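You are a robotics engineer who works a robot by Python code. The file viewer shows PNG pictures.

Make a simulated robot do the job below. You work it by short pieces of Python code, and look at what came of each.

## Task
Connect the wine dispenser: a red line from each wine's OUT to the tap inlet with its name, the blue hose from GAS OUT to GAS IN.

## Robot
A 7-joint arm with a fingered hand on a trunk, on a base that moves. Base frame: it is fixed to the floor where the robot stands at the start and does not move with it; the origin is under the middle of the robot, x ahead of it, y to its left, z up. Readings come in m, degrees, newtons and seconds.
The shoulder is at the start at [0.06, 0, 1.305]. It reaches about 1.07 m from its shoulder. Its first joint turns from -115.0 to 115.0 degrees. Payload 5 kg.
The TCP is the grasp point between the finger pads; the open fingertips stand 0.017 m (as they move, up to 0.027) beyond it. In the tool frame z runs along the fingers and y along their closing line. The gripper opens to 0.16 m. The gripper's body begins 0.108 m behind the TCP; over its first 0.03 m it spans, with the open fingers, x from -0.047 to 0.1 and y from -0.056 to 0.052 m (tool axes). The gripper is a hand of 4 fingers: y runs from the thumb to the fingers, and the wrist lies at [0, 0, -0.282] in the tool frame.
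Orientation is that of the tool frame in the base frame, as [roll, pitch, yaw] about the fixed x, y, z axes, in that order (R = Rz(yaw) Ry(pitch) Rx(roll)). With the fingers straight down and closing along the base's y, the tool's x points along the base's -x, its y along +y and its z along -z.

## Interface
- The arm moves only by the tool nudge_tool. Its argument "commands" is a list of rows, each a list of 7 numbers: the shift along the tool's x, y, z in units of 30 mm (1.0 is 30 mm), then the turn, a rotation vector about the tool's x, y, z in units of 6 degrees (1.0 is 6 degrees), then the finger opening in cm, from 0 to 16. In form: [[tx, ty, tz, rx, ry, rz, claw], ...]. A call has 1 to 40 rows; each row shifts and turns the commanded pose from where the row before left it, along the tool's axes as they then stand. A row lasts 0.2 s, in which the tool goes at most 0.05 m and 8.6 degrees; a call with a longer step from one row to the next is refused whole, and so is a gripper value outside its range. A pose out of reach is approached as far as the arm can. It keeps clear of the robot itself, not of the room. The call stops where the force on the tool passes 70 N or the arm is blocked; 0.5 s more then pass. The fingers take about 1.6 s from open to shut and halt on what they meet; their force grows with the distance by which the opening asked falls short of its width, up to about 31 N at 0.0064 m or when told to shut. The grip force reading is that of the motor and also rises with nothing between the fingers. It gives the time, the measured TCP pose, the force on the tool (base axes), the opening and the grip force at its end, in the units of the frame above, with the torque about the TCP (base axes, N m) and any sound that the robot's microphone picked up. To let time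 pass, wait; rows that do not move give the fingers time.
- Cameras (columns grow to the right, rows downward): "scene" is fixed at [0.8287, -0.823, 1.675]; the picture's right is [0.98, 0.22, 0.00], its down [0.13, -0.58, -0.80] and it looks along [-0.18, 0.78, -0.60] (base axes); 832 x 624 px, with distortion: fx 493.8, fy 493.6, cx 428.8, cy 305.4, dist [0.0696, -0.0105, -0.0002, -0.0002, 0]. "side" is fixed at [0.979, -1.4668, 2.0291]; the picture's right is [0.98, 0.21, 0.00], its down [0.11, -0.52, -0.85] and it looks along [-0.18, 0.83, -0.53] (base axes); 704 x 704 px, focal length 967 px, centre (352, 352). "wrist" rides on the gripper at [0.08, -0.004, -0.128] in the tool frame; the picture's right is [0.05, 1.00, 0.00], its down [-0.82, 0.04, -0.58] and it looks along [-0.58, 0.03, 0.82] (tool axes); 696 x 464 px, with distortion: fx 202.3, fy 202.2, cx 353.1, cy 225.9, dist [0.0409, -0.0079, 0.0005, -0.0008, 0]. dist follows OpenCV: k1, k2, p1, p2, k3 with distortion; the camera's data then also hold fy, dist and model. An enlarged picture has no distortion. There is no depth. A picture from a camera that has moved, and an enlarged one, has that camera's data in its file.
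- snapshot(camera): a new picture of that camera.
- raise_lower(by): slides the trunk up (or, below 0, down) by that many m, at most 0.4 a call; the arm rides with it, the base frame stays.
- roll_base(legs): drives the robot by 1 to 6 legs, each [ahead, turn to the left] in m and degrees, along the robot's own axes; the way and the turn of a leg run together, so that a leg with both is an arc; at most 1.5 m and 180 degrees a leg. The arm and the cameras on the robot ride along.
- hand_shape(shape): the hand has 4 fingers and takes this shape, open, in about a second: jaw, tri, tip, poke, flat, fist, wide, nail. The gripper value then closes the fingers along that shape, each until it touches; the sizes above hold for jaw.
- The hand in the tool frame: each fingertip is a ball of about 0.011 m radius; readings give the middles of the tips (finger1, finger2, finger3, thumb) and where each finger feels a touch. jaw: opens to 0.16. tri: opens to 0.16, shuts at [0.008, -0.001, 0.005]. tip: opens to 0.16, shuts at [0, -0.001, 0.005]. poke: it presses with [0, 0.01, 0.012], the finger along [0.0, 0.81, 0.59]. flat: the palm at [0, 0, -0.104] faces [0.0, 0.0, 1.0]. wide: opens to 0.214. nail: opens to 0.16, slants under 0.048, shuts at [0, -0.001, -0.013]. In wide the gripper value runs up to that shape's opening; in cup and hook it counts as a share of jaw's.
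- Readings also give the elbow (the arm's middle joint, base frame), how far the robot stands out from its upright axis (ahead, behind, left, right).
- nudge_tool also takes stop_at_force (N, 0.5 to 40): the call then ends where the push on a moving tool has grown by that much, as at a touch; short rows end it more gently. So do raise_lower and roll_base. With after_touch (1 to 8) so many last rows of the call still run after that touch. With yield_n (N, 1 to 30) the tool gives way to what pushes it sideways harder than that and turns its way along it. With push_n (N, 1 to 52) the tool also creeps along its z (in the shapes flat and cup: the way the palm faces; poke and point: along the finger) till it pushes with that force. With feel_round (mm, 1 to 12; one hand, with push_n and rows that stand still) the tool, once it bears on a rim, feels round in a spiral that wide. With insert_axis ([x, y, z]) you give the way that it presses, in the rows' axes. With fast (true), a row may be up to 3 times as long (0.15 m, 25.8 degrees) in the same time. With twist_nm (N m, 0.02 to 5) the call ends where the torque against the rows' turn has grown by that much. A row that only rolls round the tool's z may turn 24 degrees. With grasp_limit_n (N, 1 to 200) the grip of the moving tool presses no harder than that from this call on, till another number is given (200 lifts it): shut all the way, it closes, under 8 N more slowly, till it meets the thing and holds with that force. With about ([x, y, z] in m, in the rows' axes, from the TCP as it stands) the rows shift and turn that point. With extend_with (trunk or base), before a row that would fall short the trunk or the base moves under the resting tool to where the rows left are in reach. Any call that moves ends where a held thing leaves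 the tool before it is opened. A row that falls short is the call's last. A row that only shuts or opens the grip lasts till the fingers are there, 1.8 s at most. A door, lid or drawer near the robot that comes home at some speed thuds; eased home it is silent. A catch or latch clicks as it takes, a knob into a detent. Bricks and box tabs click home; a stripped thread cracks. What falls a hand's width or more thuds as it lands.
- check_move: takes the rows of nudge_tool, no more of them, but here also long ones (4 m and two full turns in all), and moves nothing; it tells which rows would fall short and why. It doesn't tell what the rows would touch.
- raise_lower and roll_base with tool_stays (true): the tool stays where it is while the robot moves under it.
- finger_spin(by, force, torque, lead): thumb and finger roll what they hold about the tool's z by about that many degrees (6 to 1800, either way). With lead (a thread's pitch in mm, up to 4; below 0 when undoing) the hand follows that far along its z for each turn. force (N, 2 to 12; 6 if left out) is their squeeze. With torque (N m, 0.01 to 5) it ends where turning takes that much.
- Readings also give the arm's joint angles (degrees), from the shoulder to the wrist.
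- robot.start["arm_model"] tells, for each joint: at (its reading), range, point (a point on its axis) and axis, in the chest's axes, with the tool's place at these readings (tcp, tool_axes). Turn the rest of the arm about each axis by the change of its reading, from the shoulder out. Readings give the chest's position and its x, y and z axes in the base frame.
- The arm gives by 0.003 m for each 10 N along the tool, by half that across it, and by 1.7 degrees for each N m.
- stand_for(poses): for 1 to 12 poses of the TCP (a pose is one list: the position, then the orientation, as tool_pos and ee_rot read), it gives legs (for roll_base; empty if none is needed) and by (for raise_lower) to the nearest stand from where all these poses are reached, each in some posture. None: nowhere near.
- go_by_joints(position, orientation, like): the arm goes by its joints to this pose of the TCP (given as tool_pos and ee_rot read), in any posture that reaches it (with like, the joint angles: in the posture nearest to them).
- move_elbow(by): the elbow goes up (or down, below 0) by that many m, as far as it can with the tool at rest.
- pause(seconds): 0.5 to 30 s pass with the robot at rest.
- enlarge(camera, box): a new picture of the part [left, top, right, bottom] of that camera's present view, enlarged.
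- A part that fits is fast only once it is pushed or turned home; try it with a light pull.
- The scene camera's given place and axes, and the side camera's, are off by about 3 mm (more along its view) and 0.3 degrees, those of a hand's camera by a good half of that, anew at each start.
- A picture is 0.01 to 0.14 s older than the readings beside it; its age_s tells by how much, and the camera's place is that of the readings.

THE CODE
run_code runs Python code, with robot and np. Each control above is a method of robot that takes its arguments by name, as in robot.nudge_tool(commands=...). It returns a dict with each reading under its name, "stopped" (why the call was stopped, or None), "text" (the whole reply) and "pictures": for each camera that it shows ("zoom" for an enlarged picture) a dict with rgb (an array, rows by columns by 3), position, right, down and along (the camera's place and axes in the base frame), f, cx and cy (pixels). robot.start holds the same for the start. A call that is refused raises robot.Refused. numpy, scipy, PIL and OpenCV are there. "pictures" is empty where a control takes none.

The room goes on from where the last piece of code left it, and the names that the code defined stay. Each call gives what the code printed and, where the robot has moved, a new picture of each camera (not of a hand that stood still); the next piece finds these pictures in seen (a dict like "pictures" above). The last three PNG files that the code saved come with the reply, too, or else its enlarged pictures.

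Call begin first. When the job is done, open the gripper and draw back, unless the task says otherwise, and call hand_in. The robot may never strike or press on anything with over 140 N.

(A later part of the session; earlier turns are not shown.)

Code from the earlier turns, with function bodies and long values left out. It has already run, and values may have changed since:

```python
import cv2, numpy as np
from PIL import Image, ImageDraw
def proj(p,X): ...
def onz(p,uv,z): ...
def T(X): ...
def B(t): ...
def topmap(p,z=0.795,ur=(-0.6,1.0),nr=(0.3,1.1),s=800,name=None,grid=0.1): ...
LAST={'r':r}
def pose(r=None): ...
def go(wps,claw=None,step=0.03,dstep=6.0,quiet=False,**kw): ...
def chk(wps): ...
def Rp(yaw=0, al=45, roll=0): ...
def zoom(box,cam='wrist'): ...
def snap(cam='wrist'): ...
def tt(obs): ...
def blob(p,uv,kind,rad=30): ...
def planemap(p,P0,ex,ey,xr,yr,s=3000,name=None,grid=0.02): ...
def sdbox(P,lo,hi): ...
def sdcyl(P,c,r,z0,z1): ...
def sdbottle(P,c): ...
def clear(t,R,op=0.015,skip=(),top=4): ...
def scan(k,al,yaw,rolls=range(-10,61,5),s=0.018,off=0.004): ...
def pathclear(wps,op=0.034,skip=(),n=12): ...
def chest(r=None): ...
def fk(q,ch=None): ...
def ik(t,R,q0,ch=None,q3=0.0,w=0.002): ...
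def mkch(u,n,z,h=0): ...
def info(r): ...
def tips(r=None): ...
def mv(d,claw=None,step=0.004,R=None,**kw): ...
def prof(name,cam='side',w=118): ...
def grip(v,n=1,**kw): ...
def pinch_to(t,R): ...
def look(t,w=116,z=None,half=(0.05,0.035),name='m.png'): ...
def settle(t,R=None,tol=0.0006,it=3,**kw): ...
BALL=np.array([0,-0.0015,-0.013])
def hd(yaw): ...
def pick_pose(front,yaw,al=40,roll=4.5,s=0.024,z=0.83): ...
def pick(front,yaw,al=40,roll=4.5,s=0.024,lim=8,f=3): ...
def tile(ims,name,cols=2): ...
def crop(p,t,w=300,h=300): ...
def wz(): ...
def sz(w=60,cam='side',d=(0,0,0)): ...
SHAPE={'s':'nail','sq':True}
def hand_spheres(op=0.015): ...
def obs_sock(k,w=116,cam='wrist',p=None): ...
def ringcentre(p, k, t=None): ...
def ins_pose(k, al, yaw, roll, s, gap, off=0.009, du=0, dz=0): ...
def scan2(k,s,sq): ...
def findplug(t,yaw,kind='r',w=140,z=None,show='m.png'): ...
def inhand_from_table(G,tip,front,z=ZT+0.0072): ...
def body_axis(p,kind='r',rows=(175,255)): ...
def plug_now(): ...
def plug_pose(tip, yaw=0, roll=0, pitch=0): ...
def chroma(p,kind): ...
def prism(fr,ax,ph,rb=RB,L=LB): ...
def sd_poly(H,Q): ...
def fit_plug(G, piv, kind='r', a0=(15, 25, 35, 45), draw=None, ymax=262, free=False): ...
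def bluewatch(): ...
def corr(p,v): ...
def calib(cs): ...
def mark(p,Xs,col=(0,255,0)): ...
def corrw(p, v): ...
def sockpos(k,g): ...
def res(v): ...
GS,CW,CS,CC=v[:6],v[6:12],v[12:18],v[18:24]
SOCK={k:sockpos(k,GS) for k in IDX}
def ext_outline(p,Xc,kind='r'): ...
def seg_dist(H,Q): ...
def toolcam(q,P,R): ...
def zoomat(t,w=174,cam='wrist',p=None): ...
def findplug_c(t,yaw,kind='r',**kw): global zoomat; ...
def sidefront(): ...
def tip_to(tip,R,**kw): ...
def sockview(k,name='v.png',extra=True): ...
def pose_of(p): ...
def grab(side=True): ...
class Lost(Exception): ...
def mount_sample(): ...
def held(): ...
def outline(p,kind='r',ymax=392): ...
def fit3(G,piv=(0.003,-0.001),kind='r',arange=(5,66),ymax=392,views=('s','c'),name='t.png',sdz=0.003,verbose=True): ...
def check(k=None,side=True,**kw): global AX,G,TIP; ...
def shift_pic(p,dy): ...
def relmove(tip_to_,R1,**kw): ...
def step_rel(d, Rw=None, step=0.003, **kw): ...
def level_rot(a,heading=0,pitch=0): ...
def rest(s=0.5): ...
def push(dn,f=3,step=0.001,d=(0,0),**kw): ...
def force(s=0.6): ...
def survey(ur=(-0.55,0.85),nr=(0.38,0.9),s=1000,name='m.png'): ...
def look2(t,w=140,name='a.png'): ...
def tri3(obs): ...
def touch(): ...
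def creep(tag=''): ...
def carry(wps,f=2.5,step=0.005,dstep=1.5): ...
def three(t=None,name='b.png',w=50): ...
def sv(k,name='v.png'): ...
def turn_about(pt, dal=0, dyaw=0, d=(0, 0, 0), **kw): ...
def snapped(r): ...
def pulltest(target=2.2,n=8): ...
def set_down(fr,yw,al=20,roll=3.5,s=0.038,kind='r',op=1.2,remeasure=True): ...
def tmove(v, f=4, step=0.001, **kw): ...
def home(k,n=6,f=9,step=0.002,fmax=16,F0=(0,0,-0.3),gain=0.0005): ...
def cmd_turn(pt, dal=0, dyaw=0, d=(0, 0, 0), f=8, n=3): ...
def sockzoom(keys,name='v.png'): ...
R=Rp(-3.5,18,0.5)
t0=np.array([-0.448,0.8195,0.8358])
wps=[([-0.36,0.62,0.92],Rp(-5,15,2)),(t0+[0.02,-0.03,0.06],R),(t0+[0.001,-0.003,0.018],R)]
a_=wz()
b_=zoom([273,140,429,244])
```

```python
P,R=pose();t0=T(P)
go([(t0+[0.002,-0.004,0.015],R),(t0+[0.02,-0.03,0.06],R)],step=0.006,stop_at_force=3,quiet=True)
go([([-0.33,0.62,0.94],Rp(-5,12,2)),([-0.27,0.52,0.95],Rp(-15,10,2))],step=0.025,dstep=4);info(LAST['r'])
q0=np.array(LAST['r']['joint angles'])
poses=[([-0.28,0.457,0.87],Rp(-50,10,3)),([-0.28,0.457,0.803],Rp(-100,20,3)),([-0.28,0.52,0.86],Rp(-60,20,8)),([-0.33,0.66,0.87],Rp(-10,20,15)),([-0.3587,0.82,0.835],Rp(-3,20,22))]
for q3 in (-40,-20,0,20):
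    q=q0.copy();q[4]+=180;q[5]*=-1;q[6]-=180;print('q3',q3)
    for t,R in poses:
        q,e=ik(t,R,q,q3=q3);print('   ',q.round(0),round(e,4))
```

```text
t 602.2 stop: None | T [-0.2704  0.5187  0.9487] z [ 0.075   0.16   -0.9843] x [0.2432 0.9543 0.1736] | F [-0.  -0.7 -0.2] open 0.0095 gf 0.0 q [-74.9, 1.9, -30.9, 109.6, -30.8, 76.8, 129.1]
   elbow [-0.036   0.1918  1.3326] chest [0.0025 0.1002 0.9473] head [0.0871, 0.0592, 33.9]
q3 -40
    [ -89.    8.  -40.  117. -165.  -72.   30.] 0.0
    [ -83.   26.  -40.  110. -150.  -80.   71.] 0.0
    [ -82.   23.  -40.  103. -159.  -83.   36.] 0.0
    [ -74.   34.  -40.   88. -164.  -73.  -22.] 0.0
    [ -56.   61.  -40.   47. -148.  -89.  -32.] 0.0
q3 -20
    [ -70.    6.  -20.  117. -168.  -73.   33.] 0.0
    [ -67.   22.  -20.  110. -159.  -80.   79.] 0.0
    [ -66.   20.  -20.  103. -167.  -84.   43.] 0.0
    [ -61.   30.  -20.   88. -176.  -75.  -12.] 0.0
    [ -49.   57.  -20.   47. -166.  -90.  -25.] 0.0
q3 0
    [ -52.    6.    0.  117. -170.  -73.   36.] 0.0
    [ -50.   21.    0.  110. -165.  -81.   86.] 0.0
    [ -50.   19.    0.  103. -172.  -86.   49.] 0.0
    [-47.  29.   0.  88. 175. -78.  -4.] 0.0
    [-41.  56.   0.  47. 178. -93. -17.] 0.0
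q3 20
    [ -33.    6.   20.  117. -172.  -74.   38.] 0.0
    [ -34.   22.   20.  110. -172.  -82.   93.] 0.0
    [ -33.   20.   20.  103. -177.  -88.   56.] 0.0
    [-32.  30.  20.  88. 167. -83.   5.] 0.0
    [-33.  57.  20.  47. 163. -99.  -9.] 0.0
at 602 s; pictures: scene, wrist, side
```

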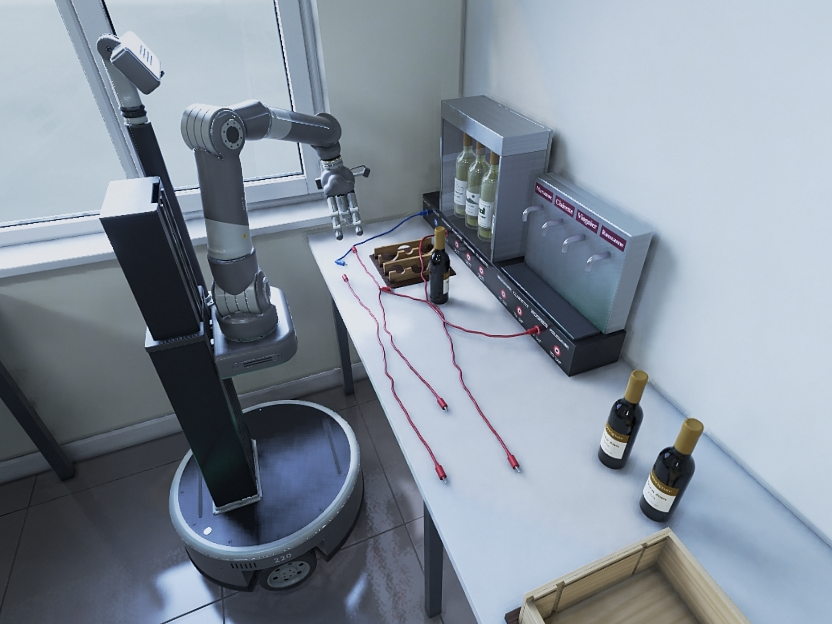

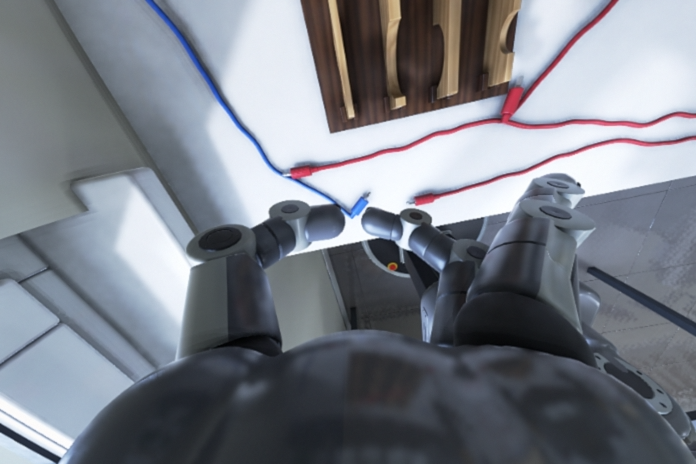

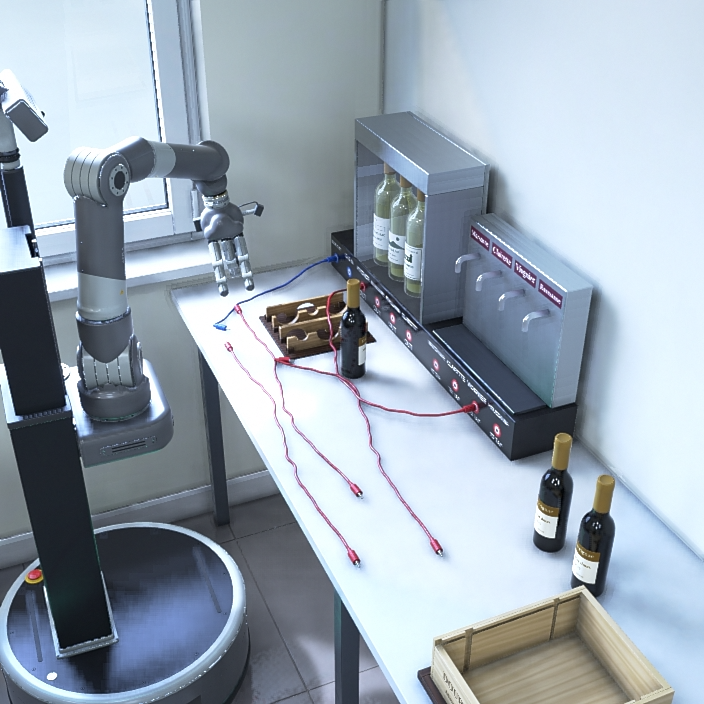

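```python
R=Rp(-38,8,2)
grip(4.0,2)
th=np.array(LAST['r']['fingertips'][3]);print(th)
def thumb_at(p,z,R): return np.array([p[0],p[1],z])-T(R@th)
wps=[(thumb_at([-0.272,0.497],0.87,R),R)]
chk(wps);go(wps,step=0.02,dstep=4)
fr,yw=findplug_c([-0.265,0.47],-50,'b',show='m.png')
J=fr-hd(yw)[:2]*0.036;print('joint',J)
pp=lambda h,off=0.0185:J+hd(h)[:2]*0.032+hd(h+90)[:2]*off
t=thumb_at(pp(yw,0.023),0.8165,R);print(clear(t,R,0.04))
```

```text
t 603.3 stop: None | T [-0.2705  0.5188  0.9491] z [ 0.0741  0.1567 -0.9849] x [0.2434 0.9549 0.1702] | F [-0.7  0.6  0.5] open 0.0392 gf 0.1 q [-74.8, 2.1, -30.9, 109.4, -30.8, 77.1, 128.8]
    mean force: [-0.13, 0.08, 0.25]
[ 0.0003 -0.0331 -0.0139]
every row is in reach
fingertips at the last pose, as now bent (base frame): [[0.271, 0.354, 0.879], [0.246, 0.447, 0.871], [0.211, 0.355, 0.872], [0.249, 0.51, 0.87]]
t 605.1 stop: None | T [-0.2437  0.4807  0.8586] z [ 0.1169  0.0873 -0.9893] x [0.6095 0.7801 0.1409] | F [-0.2  0.1 -0.1] open 0.0393 gf 0.1 q [-74.1, 4.0, -30.2, 121.6, -25.5, 65.7, 157.1]
plug front [-0.2583  0.4791] yaw -48.1 len 33.6 width 13.8
joint [-0.2851  0.4551]
[(6.6, 'table', 'thumb'), (49.2, 'plate', 'thumb'), (65.3, 'board1', 'thumb'), (99.6, 'board2', 'thumb')]
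at 605 s; pictures: scene, wrist, side, m.png
```

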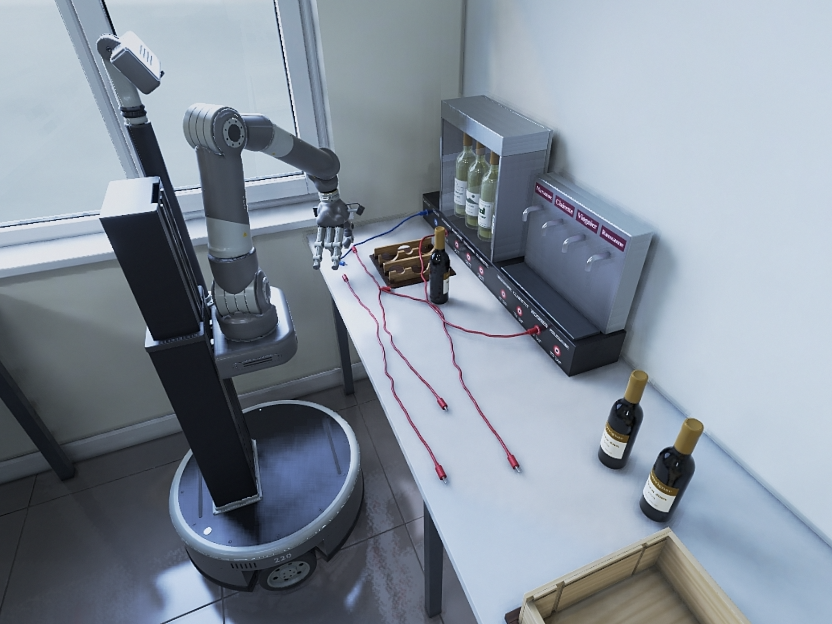

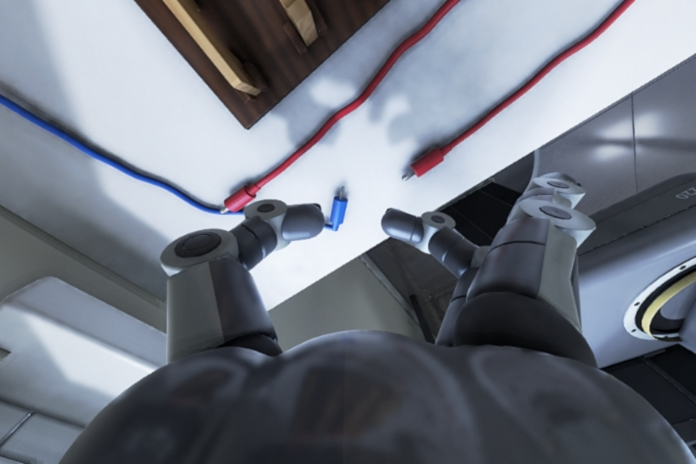

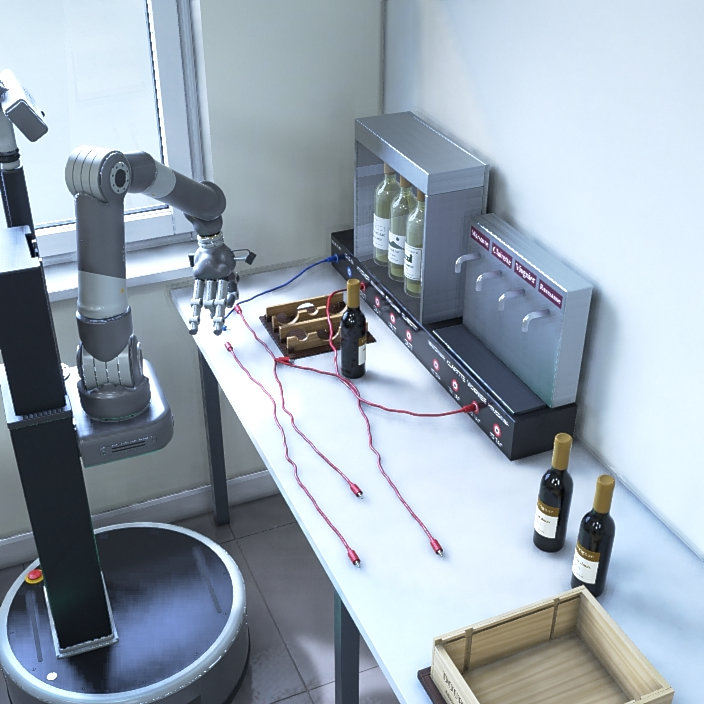

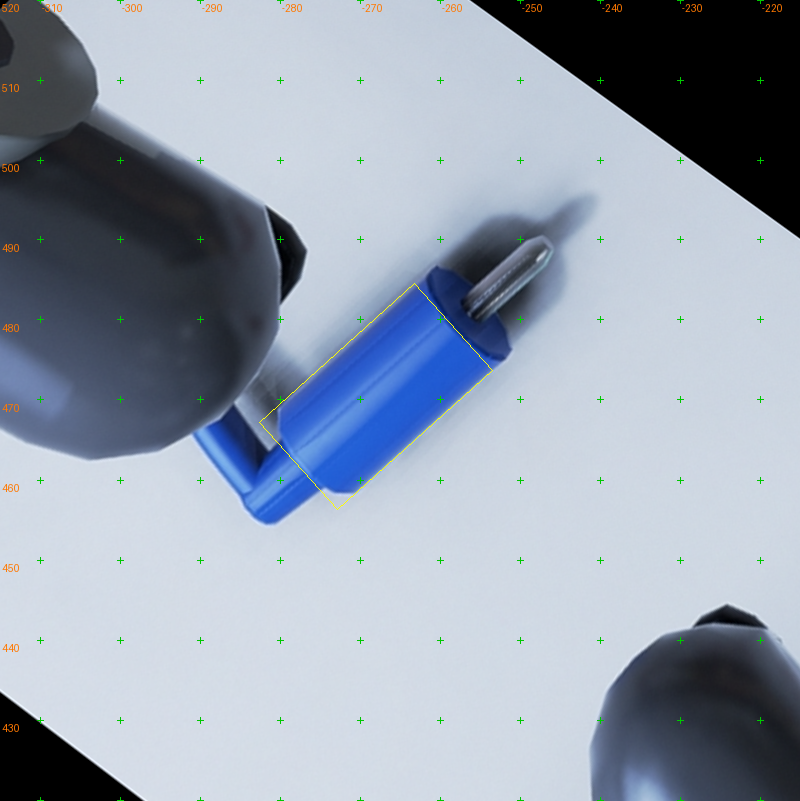

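```python
J=np.array([-0.282,0.458])
r=go([(thumb_at(pp(-48,0.023),0.83,R),R)],step=0.01,quiet=True)
r=go([(thumb_at(pp(-48,0.023),0.8175,R),R)],step=0.002,stop_at_force=2)
ims=[]
for hs in ((-55,-65,-75,-85),(-95,-105,-113)):
    r=go([(thumb_at(pp(h),0.8175,R),R) for h in hs],step=0.002,stop_at_force=2.5)
    ims.append(zoom([230,130,470,290]))
P,_=pose();go([(T(P)+[0.002,0.004,0.004],R),(T(P)+[0.002,0.004,0.05],R)],step=0.008,quiet=True)
tile(ims,'a.png',2)
p=corrw(snap('wrist'),CW)
topmap(p,z=0.805,ur=(-0.42,-0.14),nr=(0.39,0.6),s=3500,name='b.png',grid=0.02)
```

```text
t 608.4 stop: None | T [-0.2476  0.4766  0.8037] z [ 0.1121  0.0888 -0.9897] x [0.6124 0.7782 0.1392] | F [-1.5 -0.6 -0.8] open 0.0393 gf 0.0 q [-76.8, 9.6, -33.6, 125.6, -18.4, 54.7, 158.5]
t 612.1 stop: None | T [-0.2227  0.4599  0.8048] z [ 0.12    0.0876 -0.9889] x [0.6025 0.7852 0.1426] | F [0.1 0.2 0. ] open 0.0393 gf 0.0 q [-77.5, 5.2, -33.9, 129.9, -22.0, 54.7, 160.6]
t 614.6 stop: None | T [-0.2174  0.4422  0.8048] z [ 0.1078  0.0881 -0.9903] x [0.6059 0.7839 0.1357] | F [-0.4 -0.1 -1.1] open 0.0393 gf 0.0 q [-78.4, 2.4, -33.1, 132.8, -23.7, 53.9, 164.0]
at 616 s; pictures: scene, wrist, side, a.png, b.png
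```

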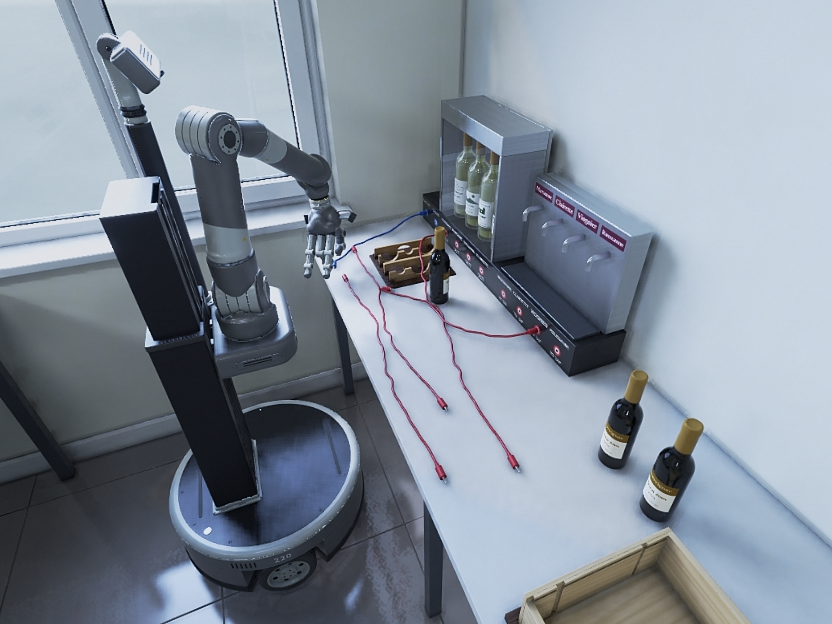

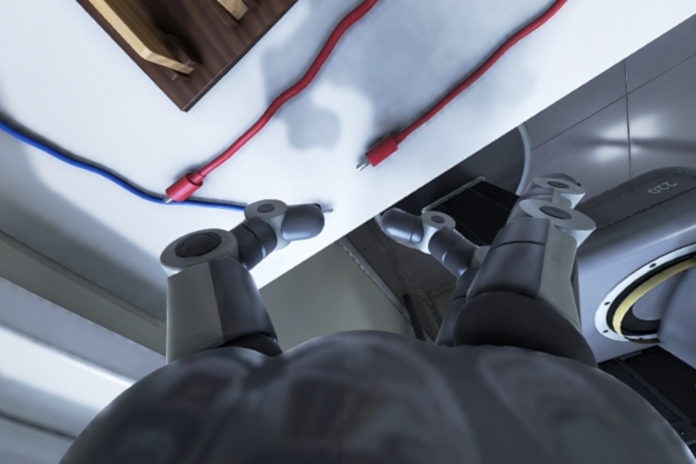

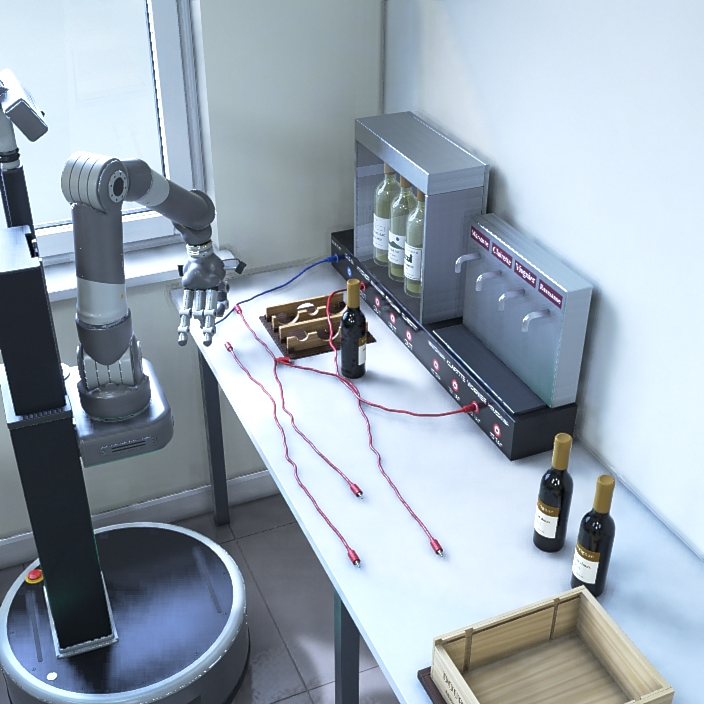

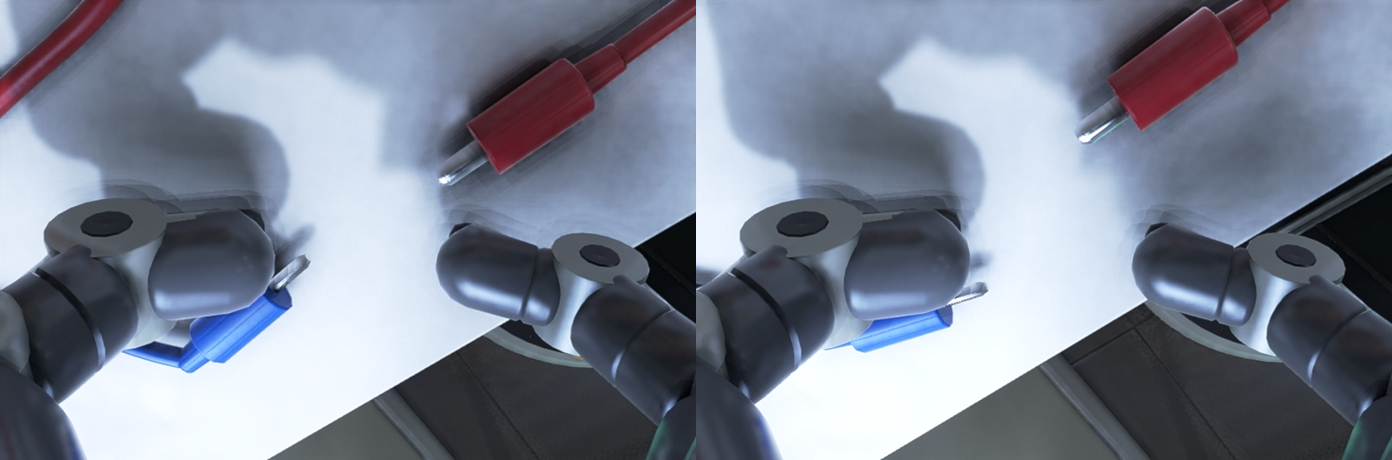

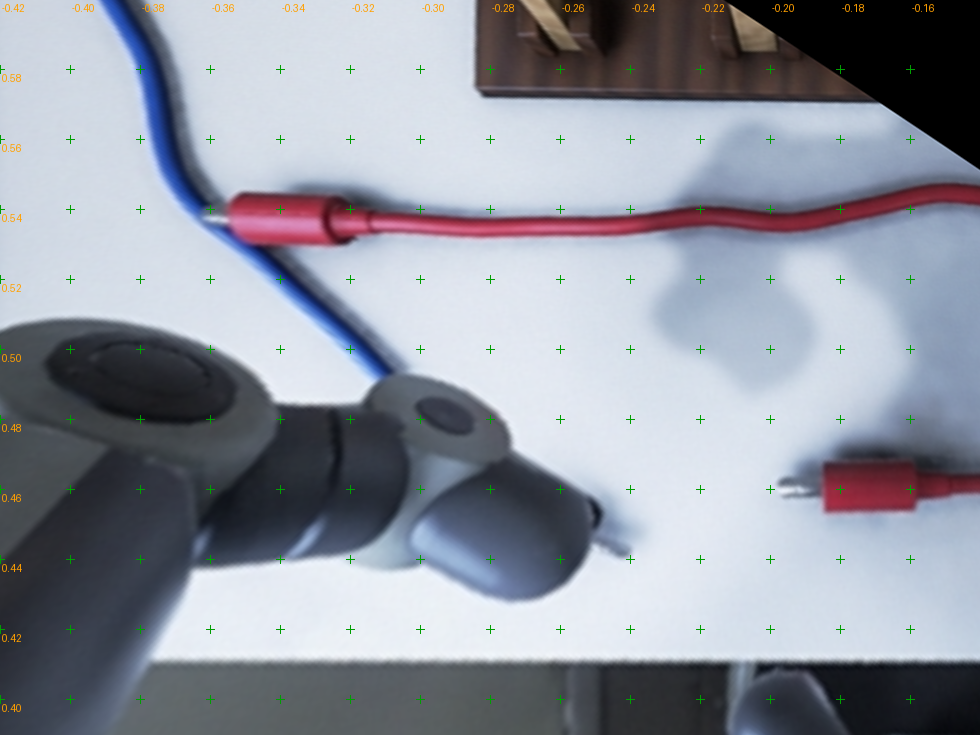

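```python
FLIP=np.diag([-1.,-1,1])
def Rr(h,al,roll): return Rp(h,al,-roll)@FLIP
def pick_pose_r(front,yaw,al,roll,s,z):
    R=Rr(yaw,al,roll);t=np.array([front[0],front[1],z])-hd(yaw)*s
    return t-T(R@BALL),R
R=Rr(-113,12,6)
wps=[([-0.25,0.48,0.92],Rp(-20,8,2)),([-0.275,0.47,0.92],Rp(25,0,0)),([-0.283,0.46,0.87],R)]
pathclear(wps,0.03);chk(wps);go(wps,claw=3.5,step=0.02,dstep=5);info(LAST['r'])
o=findplug_c([-0.262,0.45],-113,'b',show='m.png')
```

```text
clear [(58.0, 'table', 'f2'), (87.0, 'board2', 'f1'), (37.0, 'board1', 'f1')]
every row is in reach
fingertips at the last pose, as now bent (base frame): [[0.324, 0.557, 0.888], [0.241, 0.508, 0.884], [0.337, 0.5, 0.902], [0.179, 0.495, 0.88]]
t 621.7 stop: None | T [-0.2837  0.462   0.8685] z [ 0.237   0.0058 -0.9715] x [-0.8901  0.4019 -0.2147] | F [ 0.4 -0.2 -0.3] open 0.0343 gf 0.1 q [-77.5, 12.1, -29.3, 111.6, -26.8, 80.0, 49.5]
   elbow [-0.1041  0.2083  1.3197] chest [0.0023 0.1006 0.9471] head [0.0871, 0.0592, 33.9]
plug front [-0.2504  0.4449] yaw -107.3 len 31.0 width 14.1
at 622 s; pictures: scene, wrist, side, m.png
```

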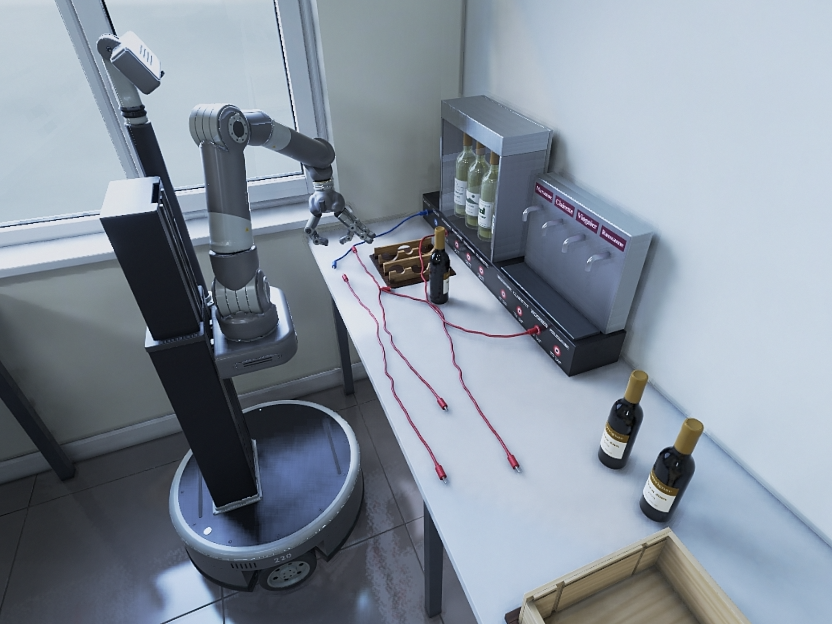

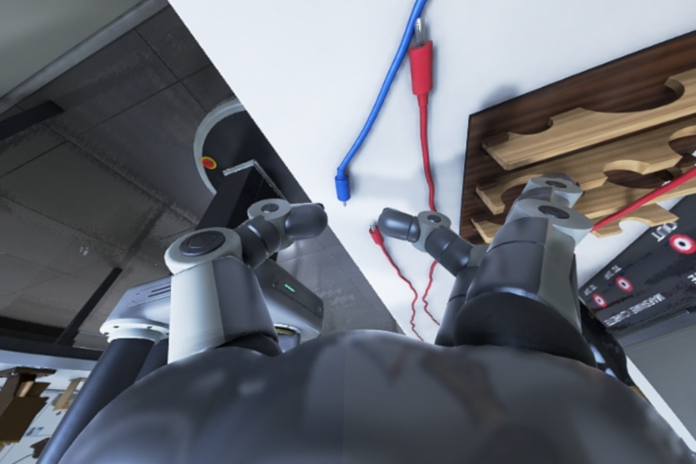

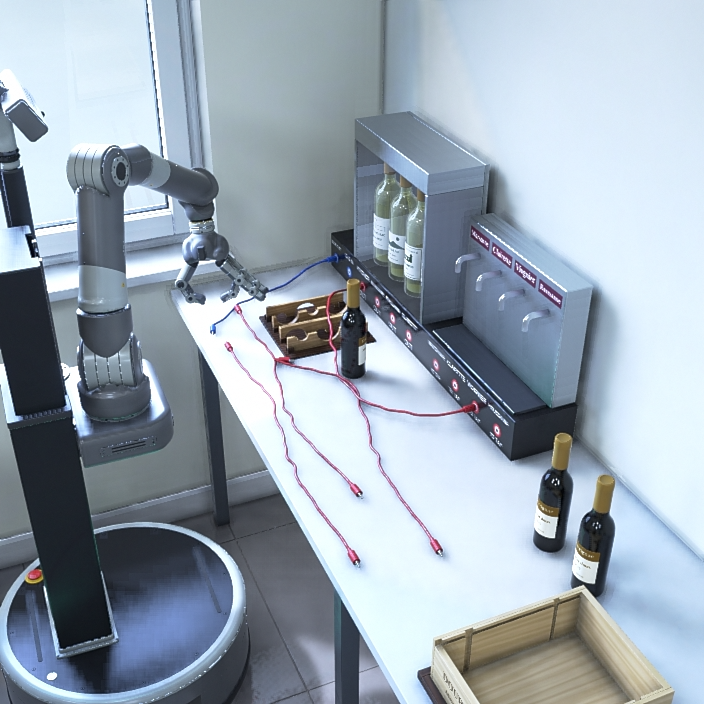

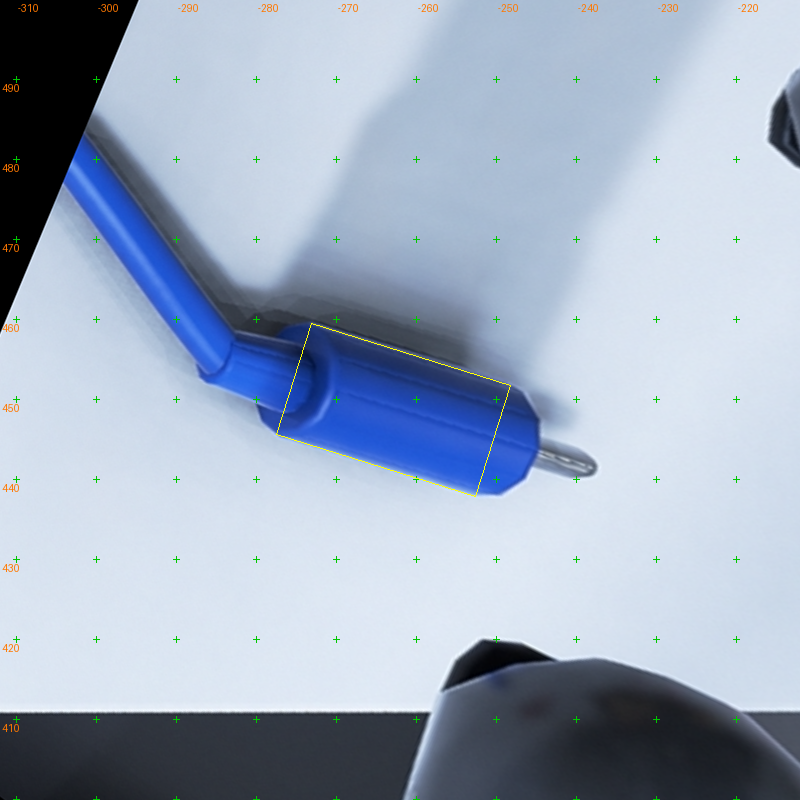

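```python
fr,yw=o
t,R=pick_pose_r(fr,yw+0.5,13,5.5,0.0375,0.8145);print(clear(t,R,0.012,skip=('table',)))
go([(t+[0,0,0.02],R)],claw=1.3,step=0.008,dstep=3,quiet=True,stop_at_force=4)
settle(t+[0,0,0.007],R,step=0.003,stop_at_force=3)
r=mv([0,0,-0.012],step=0.001,stop_at_force=2.5);print(tips());force()
def three(t=None,name='b.png',w=50,box=[273,140,429,244]):
    P,R=pose();t=T(P) if t is None else t
    a=zoom(box);b=zoomat(t,w,'side');c=zoomat(t,int(w*1.2),'scene')
    tile([Image.fromarray(a['rgb']).crop((100,0,600,464)),Image.fromarray(b['rgb']).resize((500,500)),Image.fromarray(c['rgb']).crop((103,0,729,626)).resize((500,500))],name,3)
RBOX=[293,190,409,267]
three(box=RBOX)
```

```text
[(4.3, 'plate', 'f1'), (6.3, 'board1', 'f1'), (9.9, 'board2', 'f3'), (60.0, 'board3', 'f3')]
t 626.4 stop: None | T [-0.2835  0.458   0.8097] z [ 0.247   0.0179 -0.9689] x [-0.9245  0.304  -0.23  ] | F [ 0.5 -0.5 -0.4] open 0.0137 gf 0.1 q [-75.9, 16.6, -27.0, 116.0, -22.5, 69.5, 48.1]
t 629.1 stop: stopped in row 11: the force on the tool changed by as much as was asked; the commanded pose now lies on the row's line, as far along as the tool got | T [-0.282   0.4561  0.8006] z [ 0.248   0.0161 -0.9686] x [-0.9246  0.3022 -0.2317] | F [0.6 0.  0.7] open 0.0139 gf 0.0 q [-75.7, 17.1, -26.8, 116.7, -21.8, 68.0, 48.6]
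    touch: [-, -, -, [0.0082, -0.0192, -0.0029]] | stopped in row 11: the force on the tool changed by as much as was asked; the commanded pose now lies on the row's line, as far along as the tool got
[[-0.278   0.5846  0.8194]
 [-0.2792  0.4728  0.8135]
 [-0.2228  0.5607  0.8276]
 [-0.2913  0.4373  0.8123]]
   at [-0.2821  0.4562  0.8009] mean F [0.5 0.6 1.6] torque [-0.04  0.    0.01] gf 0.1 ['touch: [-, -, -, [0.0082, -0.0191, -0.0023]]']
at 630 s; pictures: scene, wrist, side, b.png
```

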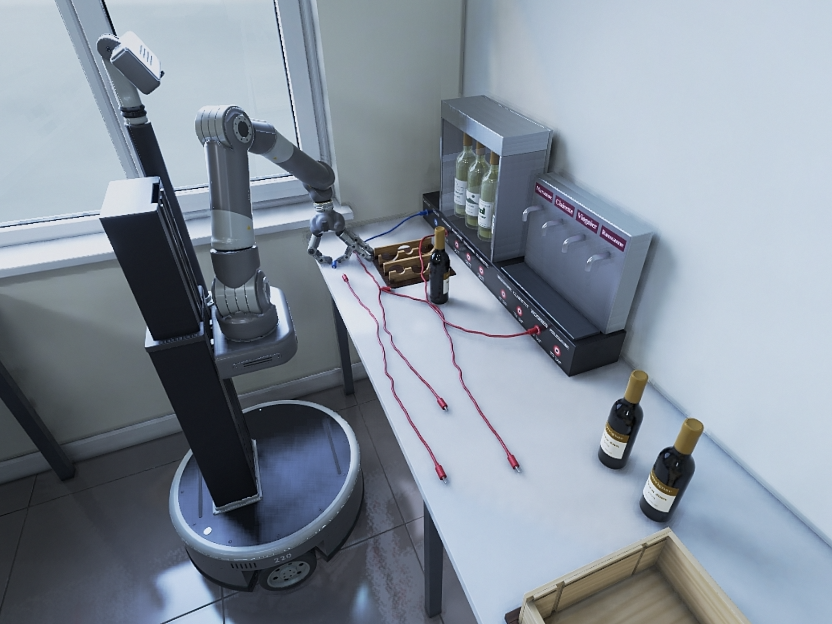

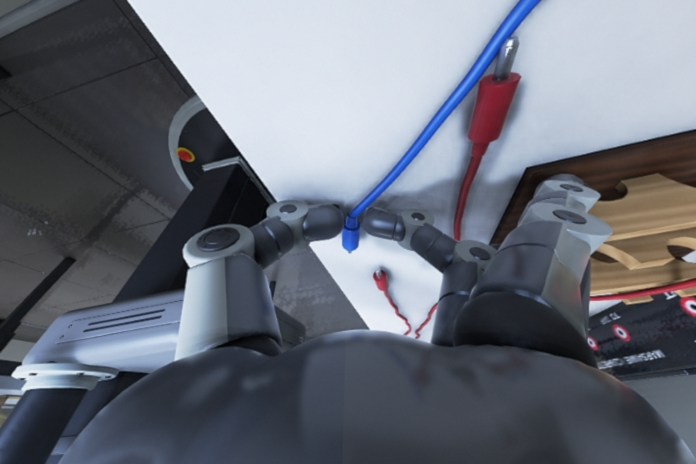

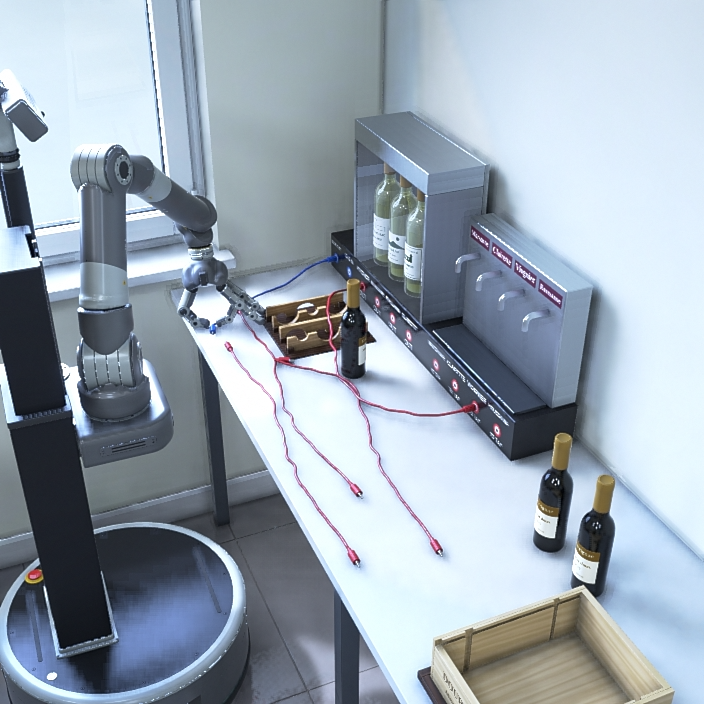

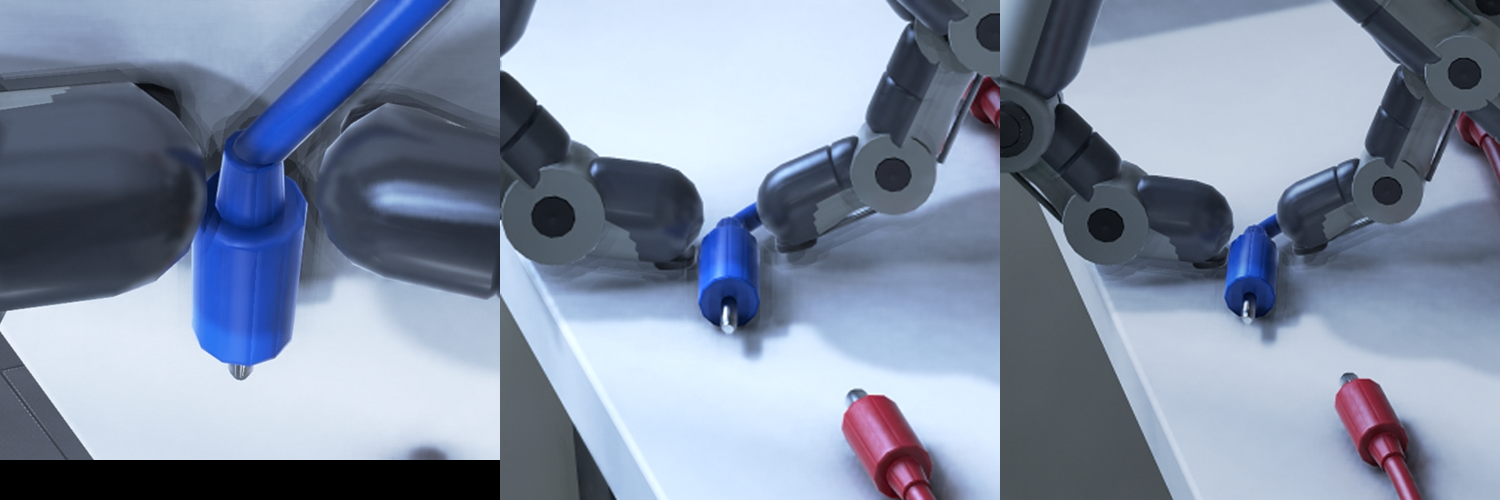

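```python
p=corrw(zoom(RBOX),CW);P,R=pose_of(p);zax=T(P)[2]+0.0052
pts={k:onz(p,uv,zax) for k,uv in dict(end=(355,150),rear=(356,207),tip=(341,374)).items()}
for k,X in pts.items(): print(k,T(X),(R.T@(X-P)).round(4))
bc=T(P+R@BALL);s_rear=(T(pts['rear'])-bc)@hd(yw);lat=(T(pts['end'])-bc)@hd(yw-90);print('rear face ahead of ball centre',s_rear,'lateral',lat)
```

```text
end [-0.2871  0.4569  0.807 ] [ 0.0032 -0.0011 -0.0062]
rear [-0.2772  0.4546  0.807 ] [-0.0067 -0.0005 -0.0038]
tip [-0.2418  0.4433  0.807 ] [-0.0429 -0.001   0.0046]
rear face ahead of ball centre 0.008595241500494058 lateral -0.0010182055996013027
at 630 s; pictures: 1100_zoom.png
```

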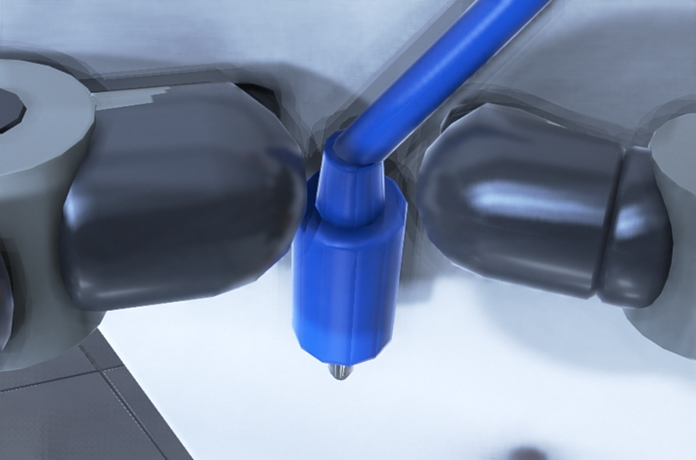

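```python
tmove(-hd(yw)*0.0023+[0,0,0.0003]);force()
a_=zoom(RBOX)
r=grip(0,3,grasp_limit_n=3);print(r['fingertips'])
b_=zoom(RBOX)
tmove([0,0,0.012],step=0.002);force()
c_=zoom(RBOX);tile([Image.fromarray(x['rgb']).crop((100,0,600,464)) for x in (a_,b_,c_)],'a.png',3)
three(box=RBOX)
```

```text
at [-0.2845  0.4564  0.8029] mean F [ 0.5 -0.2  1.6] torque [-0.02  0.04 -0.01] gf 0.0 ['touch: [-, -, -, [0.0079, -0.0214, -0.0017]]']
t 632.7 stop: None | T [-0.2847  0.4564  0.8029] z [ 0.2469  0.0187 -0.9689] x [-0.9255  0.3007 -0.23  ] | F [0.5 1.2 2.4] open 0.0 gf 3.1 q [-75.7, 17.3, -26.7, 116.2, -21.8, 68.4, 48.5]
    mean force: [0.21, 0.04, 1.06] | touch: [[0.0335, 0.1178, -0.0005], [-0.0014, -0.0001, -0.0063], -, [-0.0011, -0.01, -0.0031]]
[[0.0304, 0.119, -0.0093], [-0.0004, 0.0085, -0.0103], [-0.03, 0.1183, -0.0085], [-0.0003, -0.0159, -0.0133]]
   at [-0.2833  0.4565  0.8136] mean F [-0.3  0.3 -0.2] torque [-0.   -0.02 -0.02] gf 3.2 ['touch: [-, [-0.003, -0.0005, -0.0055], -, [-0.0042, -0.0068, -0.0024]]']
at 635 s; pictures: scene, wrist, side, a.png, b.png
```

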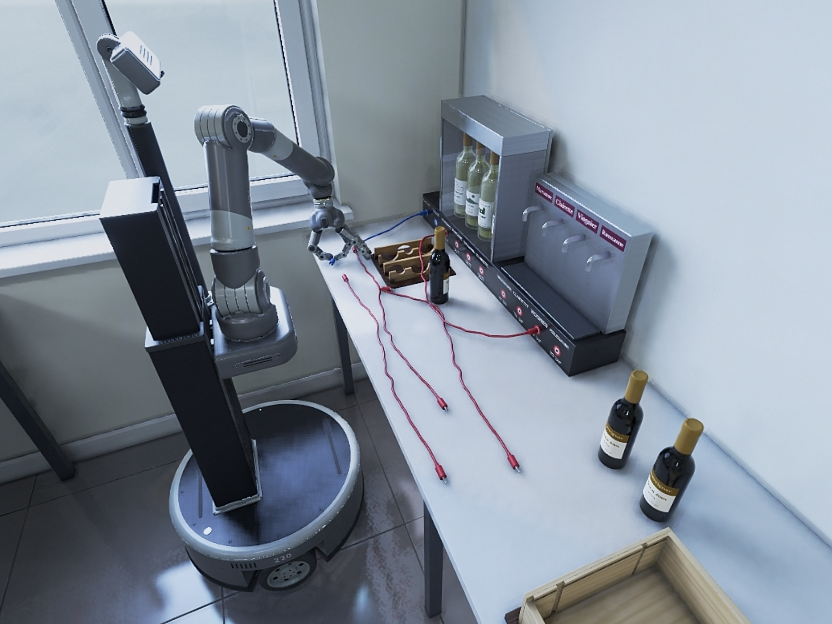

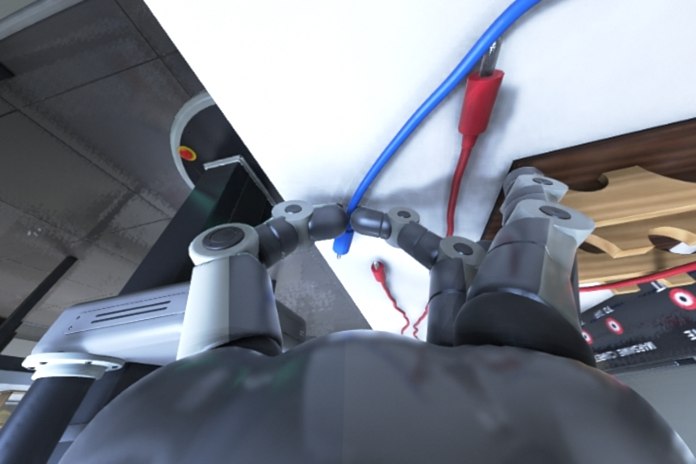

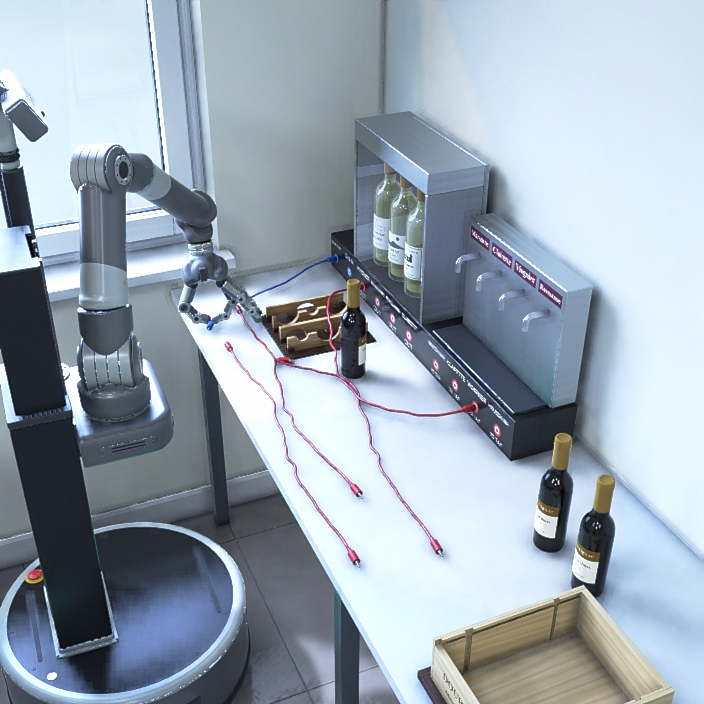

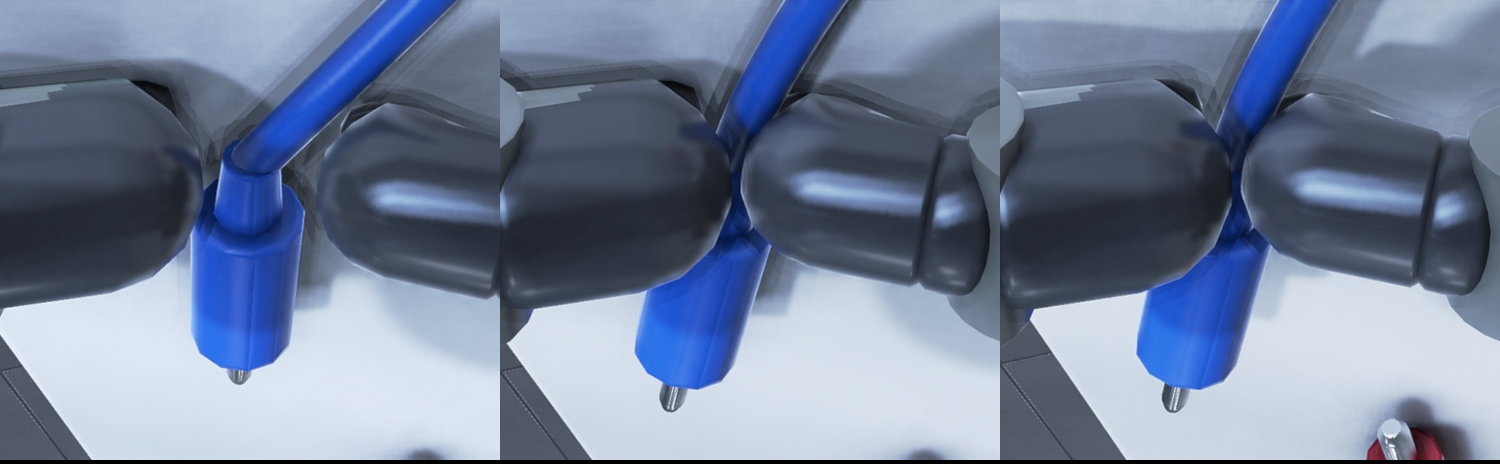

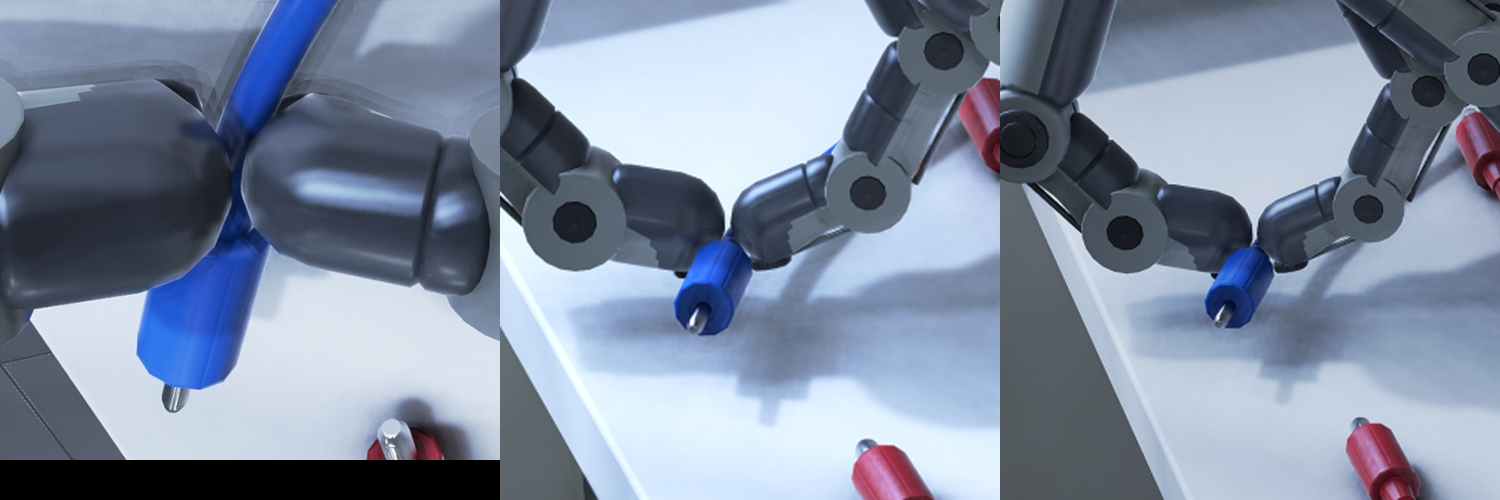

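```python
def rview(name='a.png'):
    p=zoom(RBOX);r=LAST['r'];print('   F',T(r['ft_force']).round(1),'gf',r['gripper_force'],touch())
    c=chroma(p,'b')
    if (c[260:370,230:440]>0.2).mean()<0.15: raise Lost('plug not seen')
    return Image.fromarray(p['rgb']).crop((100,0,600,464))
ims=[]
go([([-0.285,0.456,0.828],Rr(-107,13,6)),([-0.30,0.452,0.832],Rr(-122,13,6))],step=0.003,dstep=2,stop_at_force=2.5);ims.append(rview())
grip(0,3,grasp_limit_n=7);SHAPE['sq']=True;ims.append(rview())
rest(3);ims.append(rview())
tile(ims,'a.png',3);three(box=RBOX)
```

```text
t 637.9 stop: None | T [-0.3     0.4532  0.8324] z [ 0.2447 -0.0324 -0.9691] x [-0.8128  0.538  -0.2233] | F [ 0.2  0.1 -0.6] open 0.0 gf 3.4 q [-76.5, 17.3, -27.9, 111.3, -21.7, 76.8, 58.7]
    touch: [-, [-0.0019, 0.0, -0.0061], -, [-0.0023, -0.0058, -0.0053]]
   F [ 0.2  0.1 -0.6] gf 3.4 touch: [-, [-0.0019, 0.0, -0.0061], -, [-0.0023, -0.0058, -0.0053]]
t 638.5 stop: None | T [-0.3     0.4531  0.8325] z [ 0.2438 -0.0339 -0.9692] x [-0.8128  0.538  -0.2233] | F [ 0.3 -0.2 -0.7] open 0.0 gf 3.2 q [-76.4, 17.3, -27.8, 111.3, -21.7, 76.8, 58.6]
    mean force: [0.0, 0.08, 0.01] | touch: [-, [-0.0015, 0.0002, -0.0067], -, [-0.0039, -0.0064, -0.0045]]
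   F [ 0.3 -0.2 -0.7] gf 3.2 touch: [-, [-0.0015, 0.0002, -0.0067], -, [-0.0039, -0.0064, -0.0045]]
   F [-0.   1.5  0.4] gf 3.4 touch: [-, [-0.002, 0.0002, -0.006], -, [-0.0034, -0.0061, -0.0051]]
at 642 s; pictures: scene, wrist, side, a.png, b.png
```

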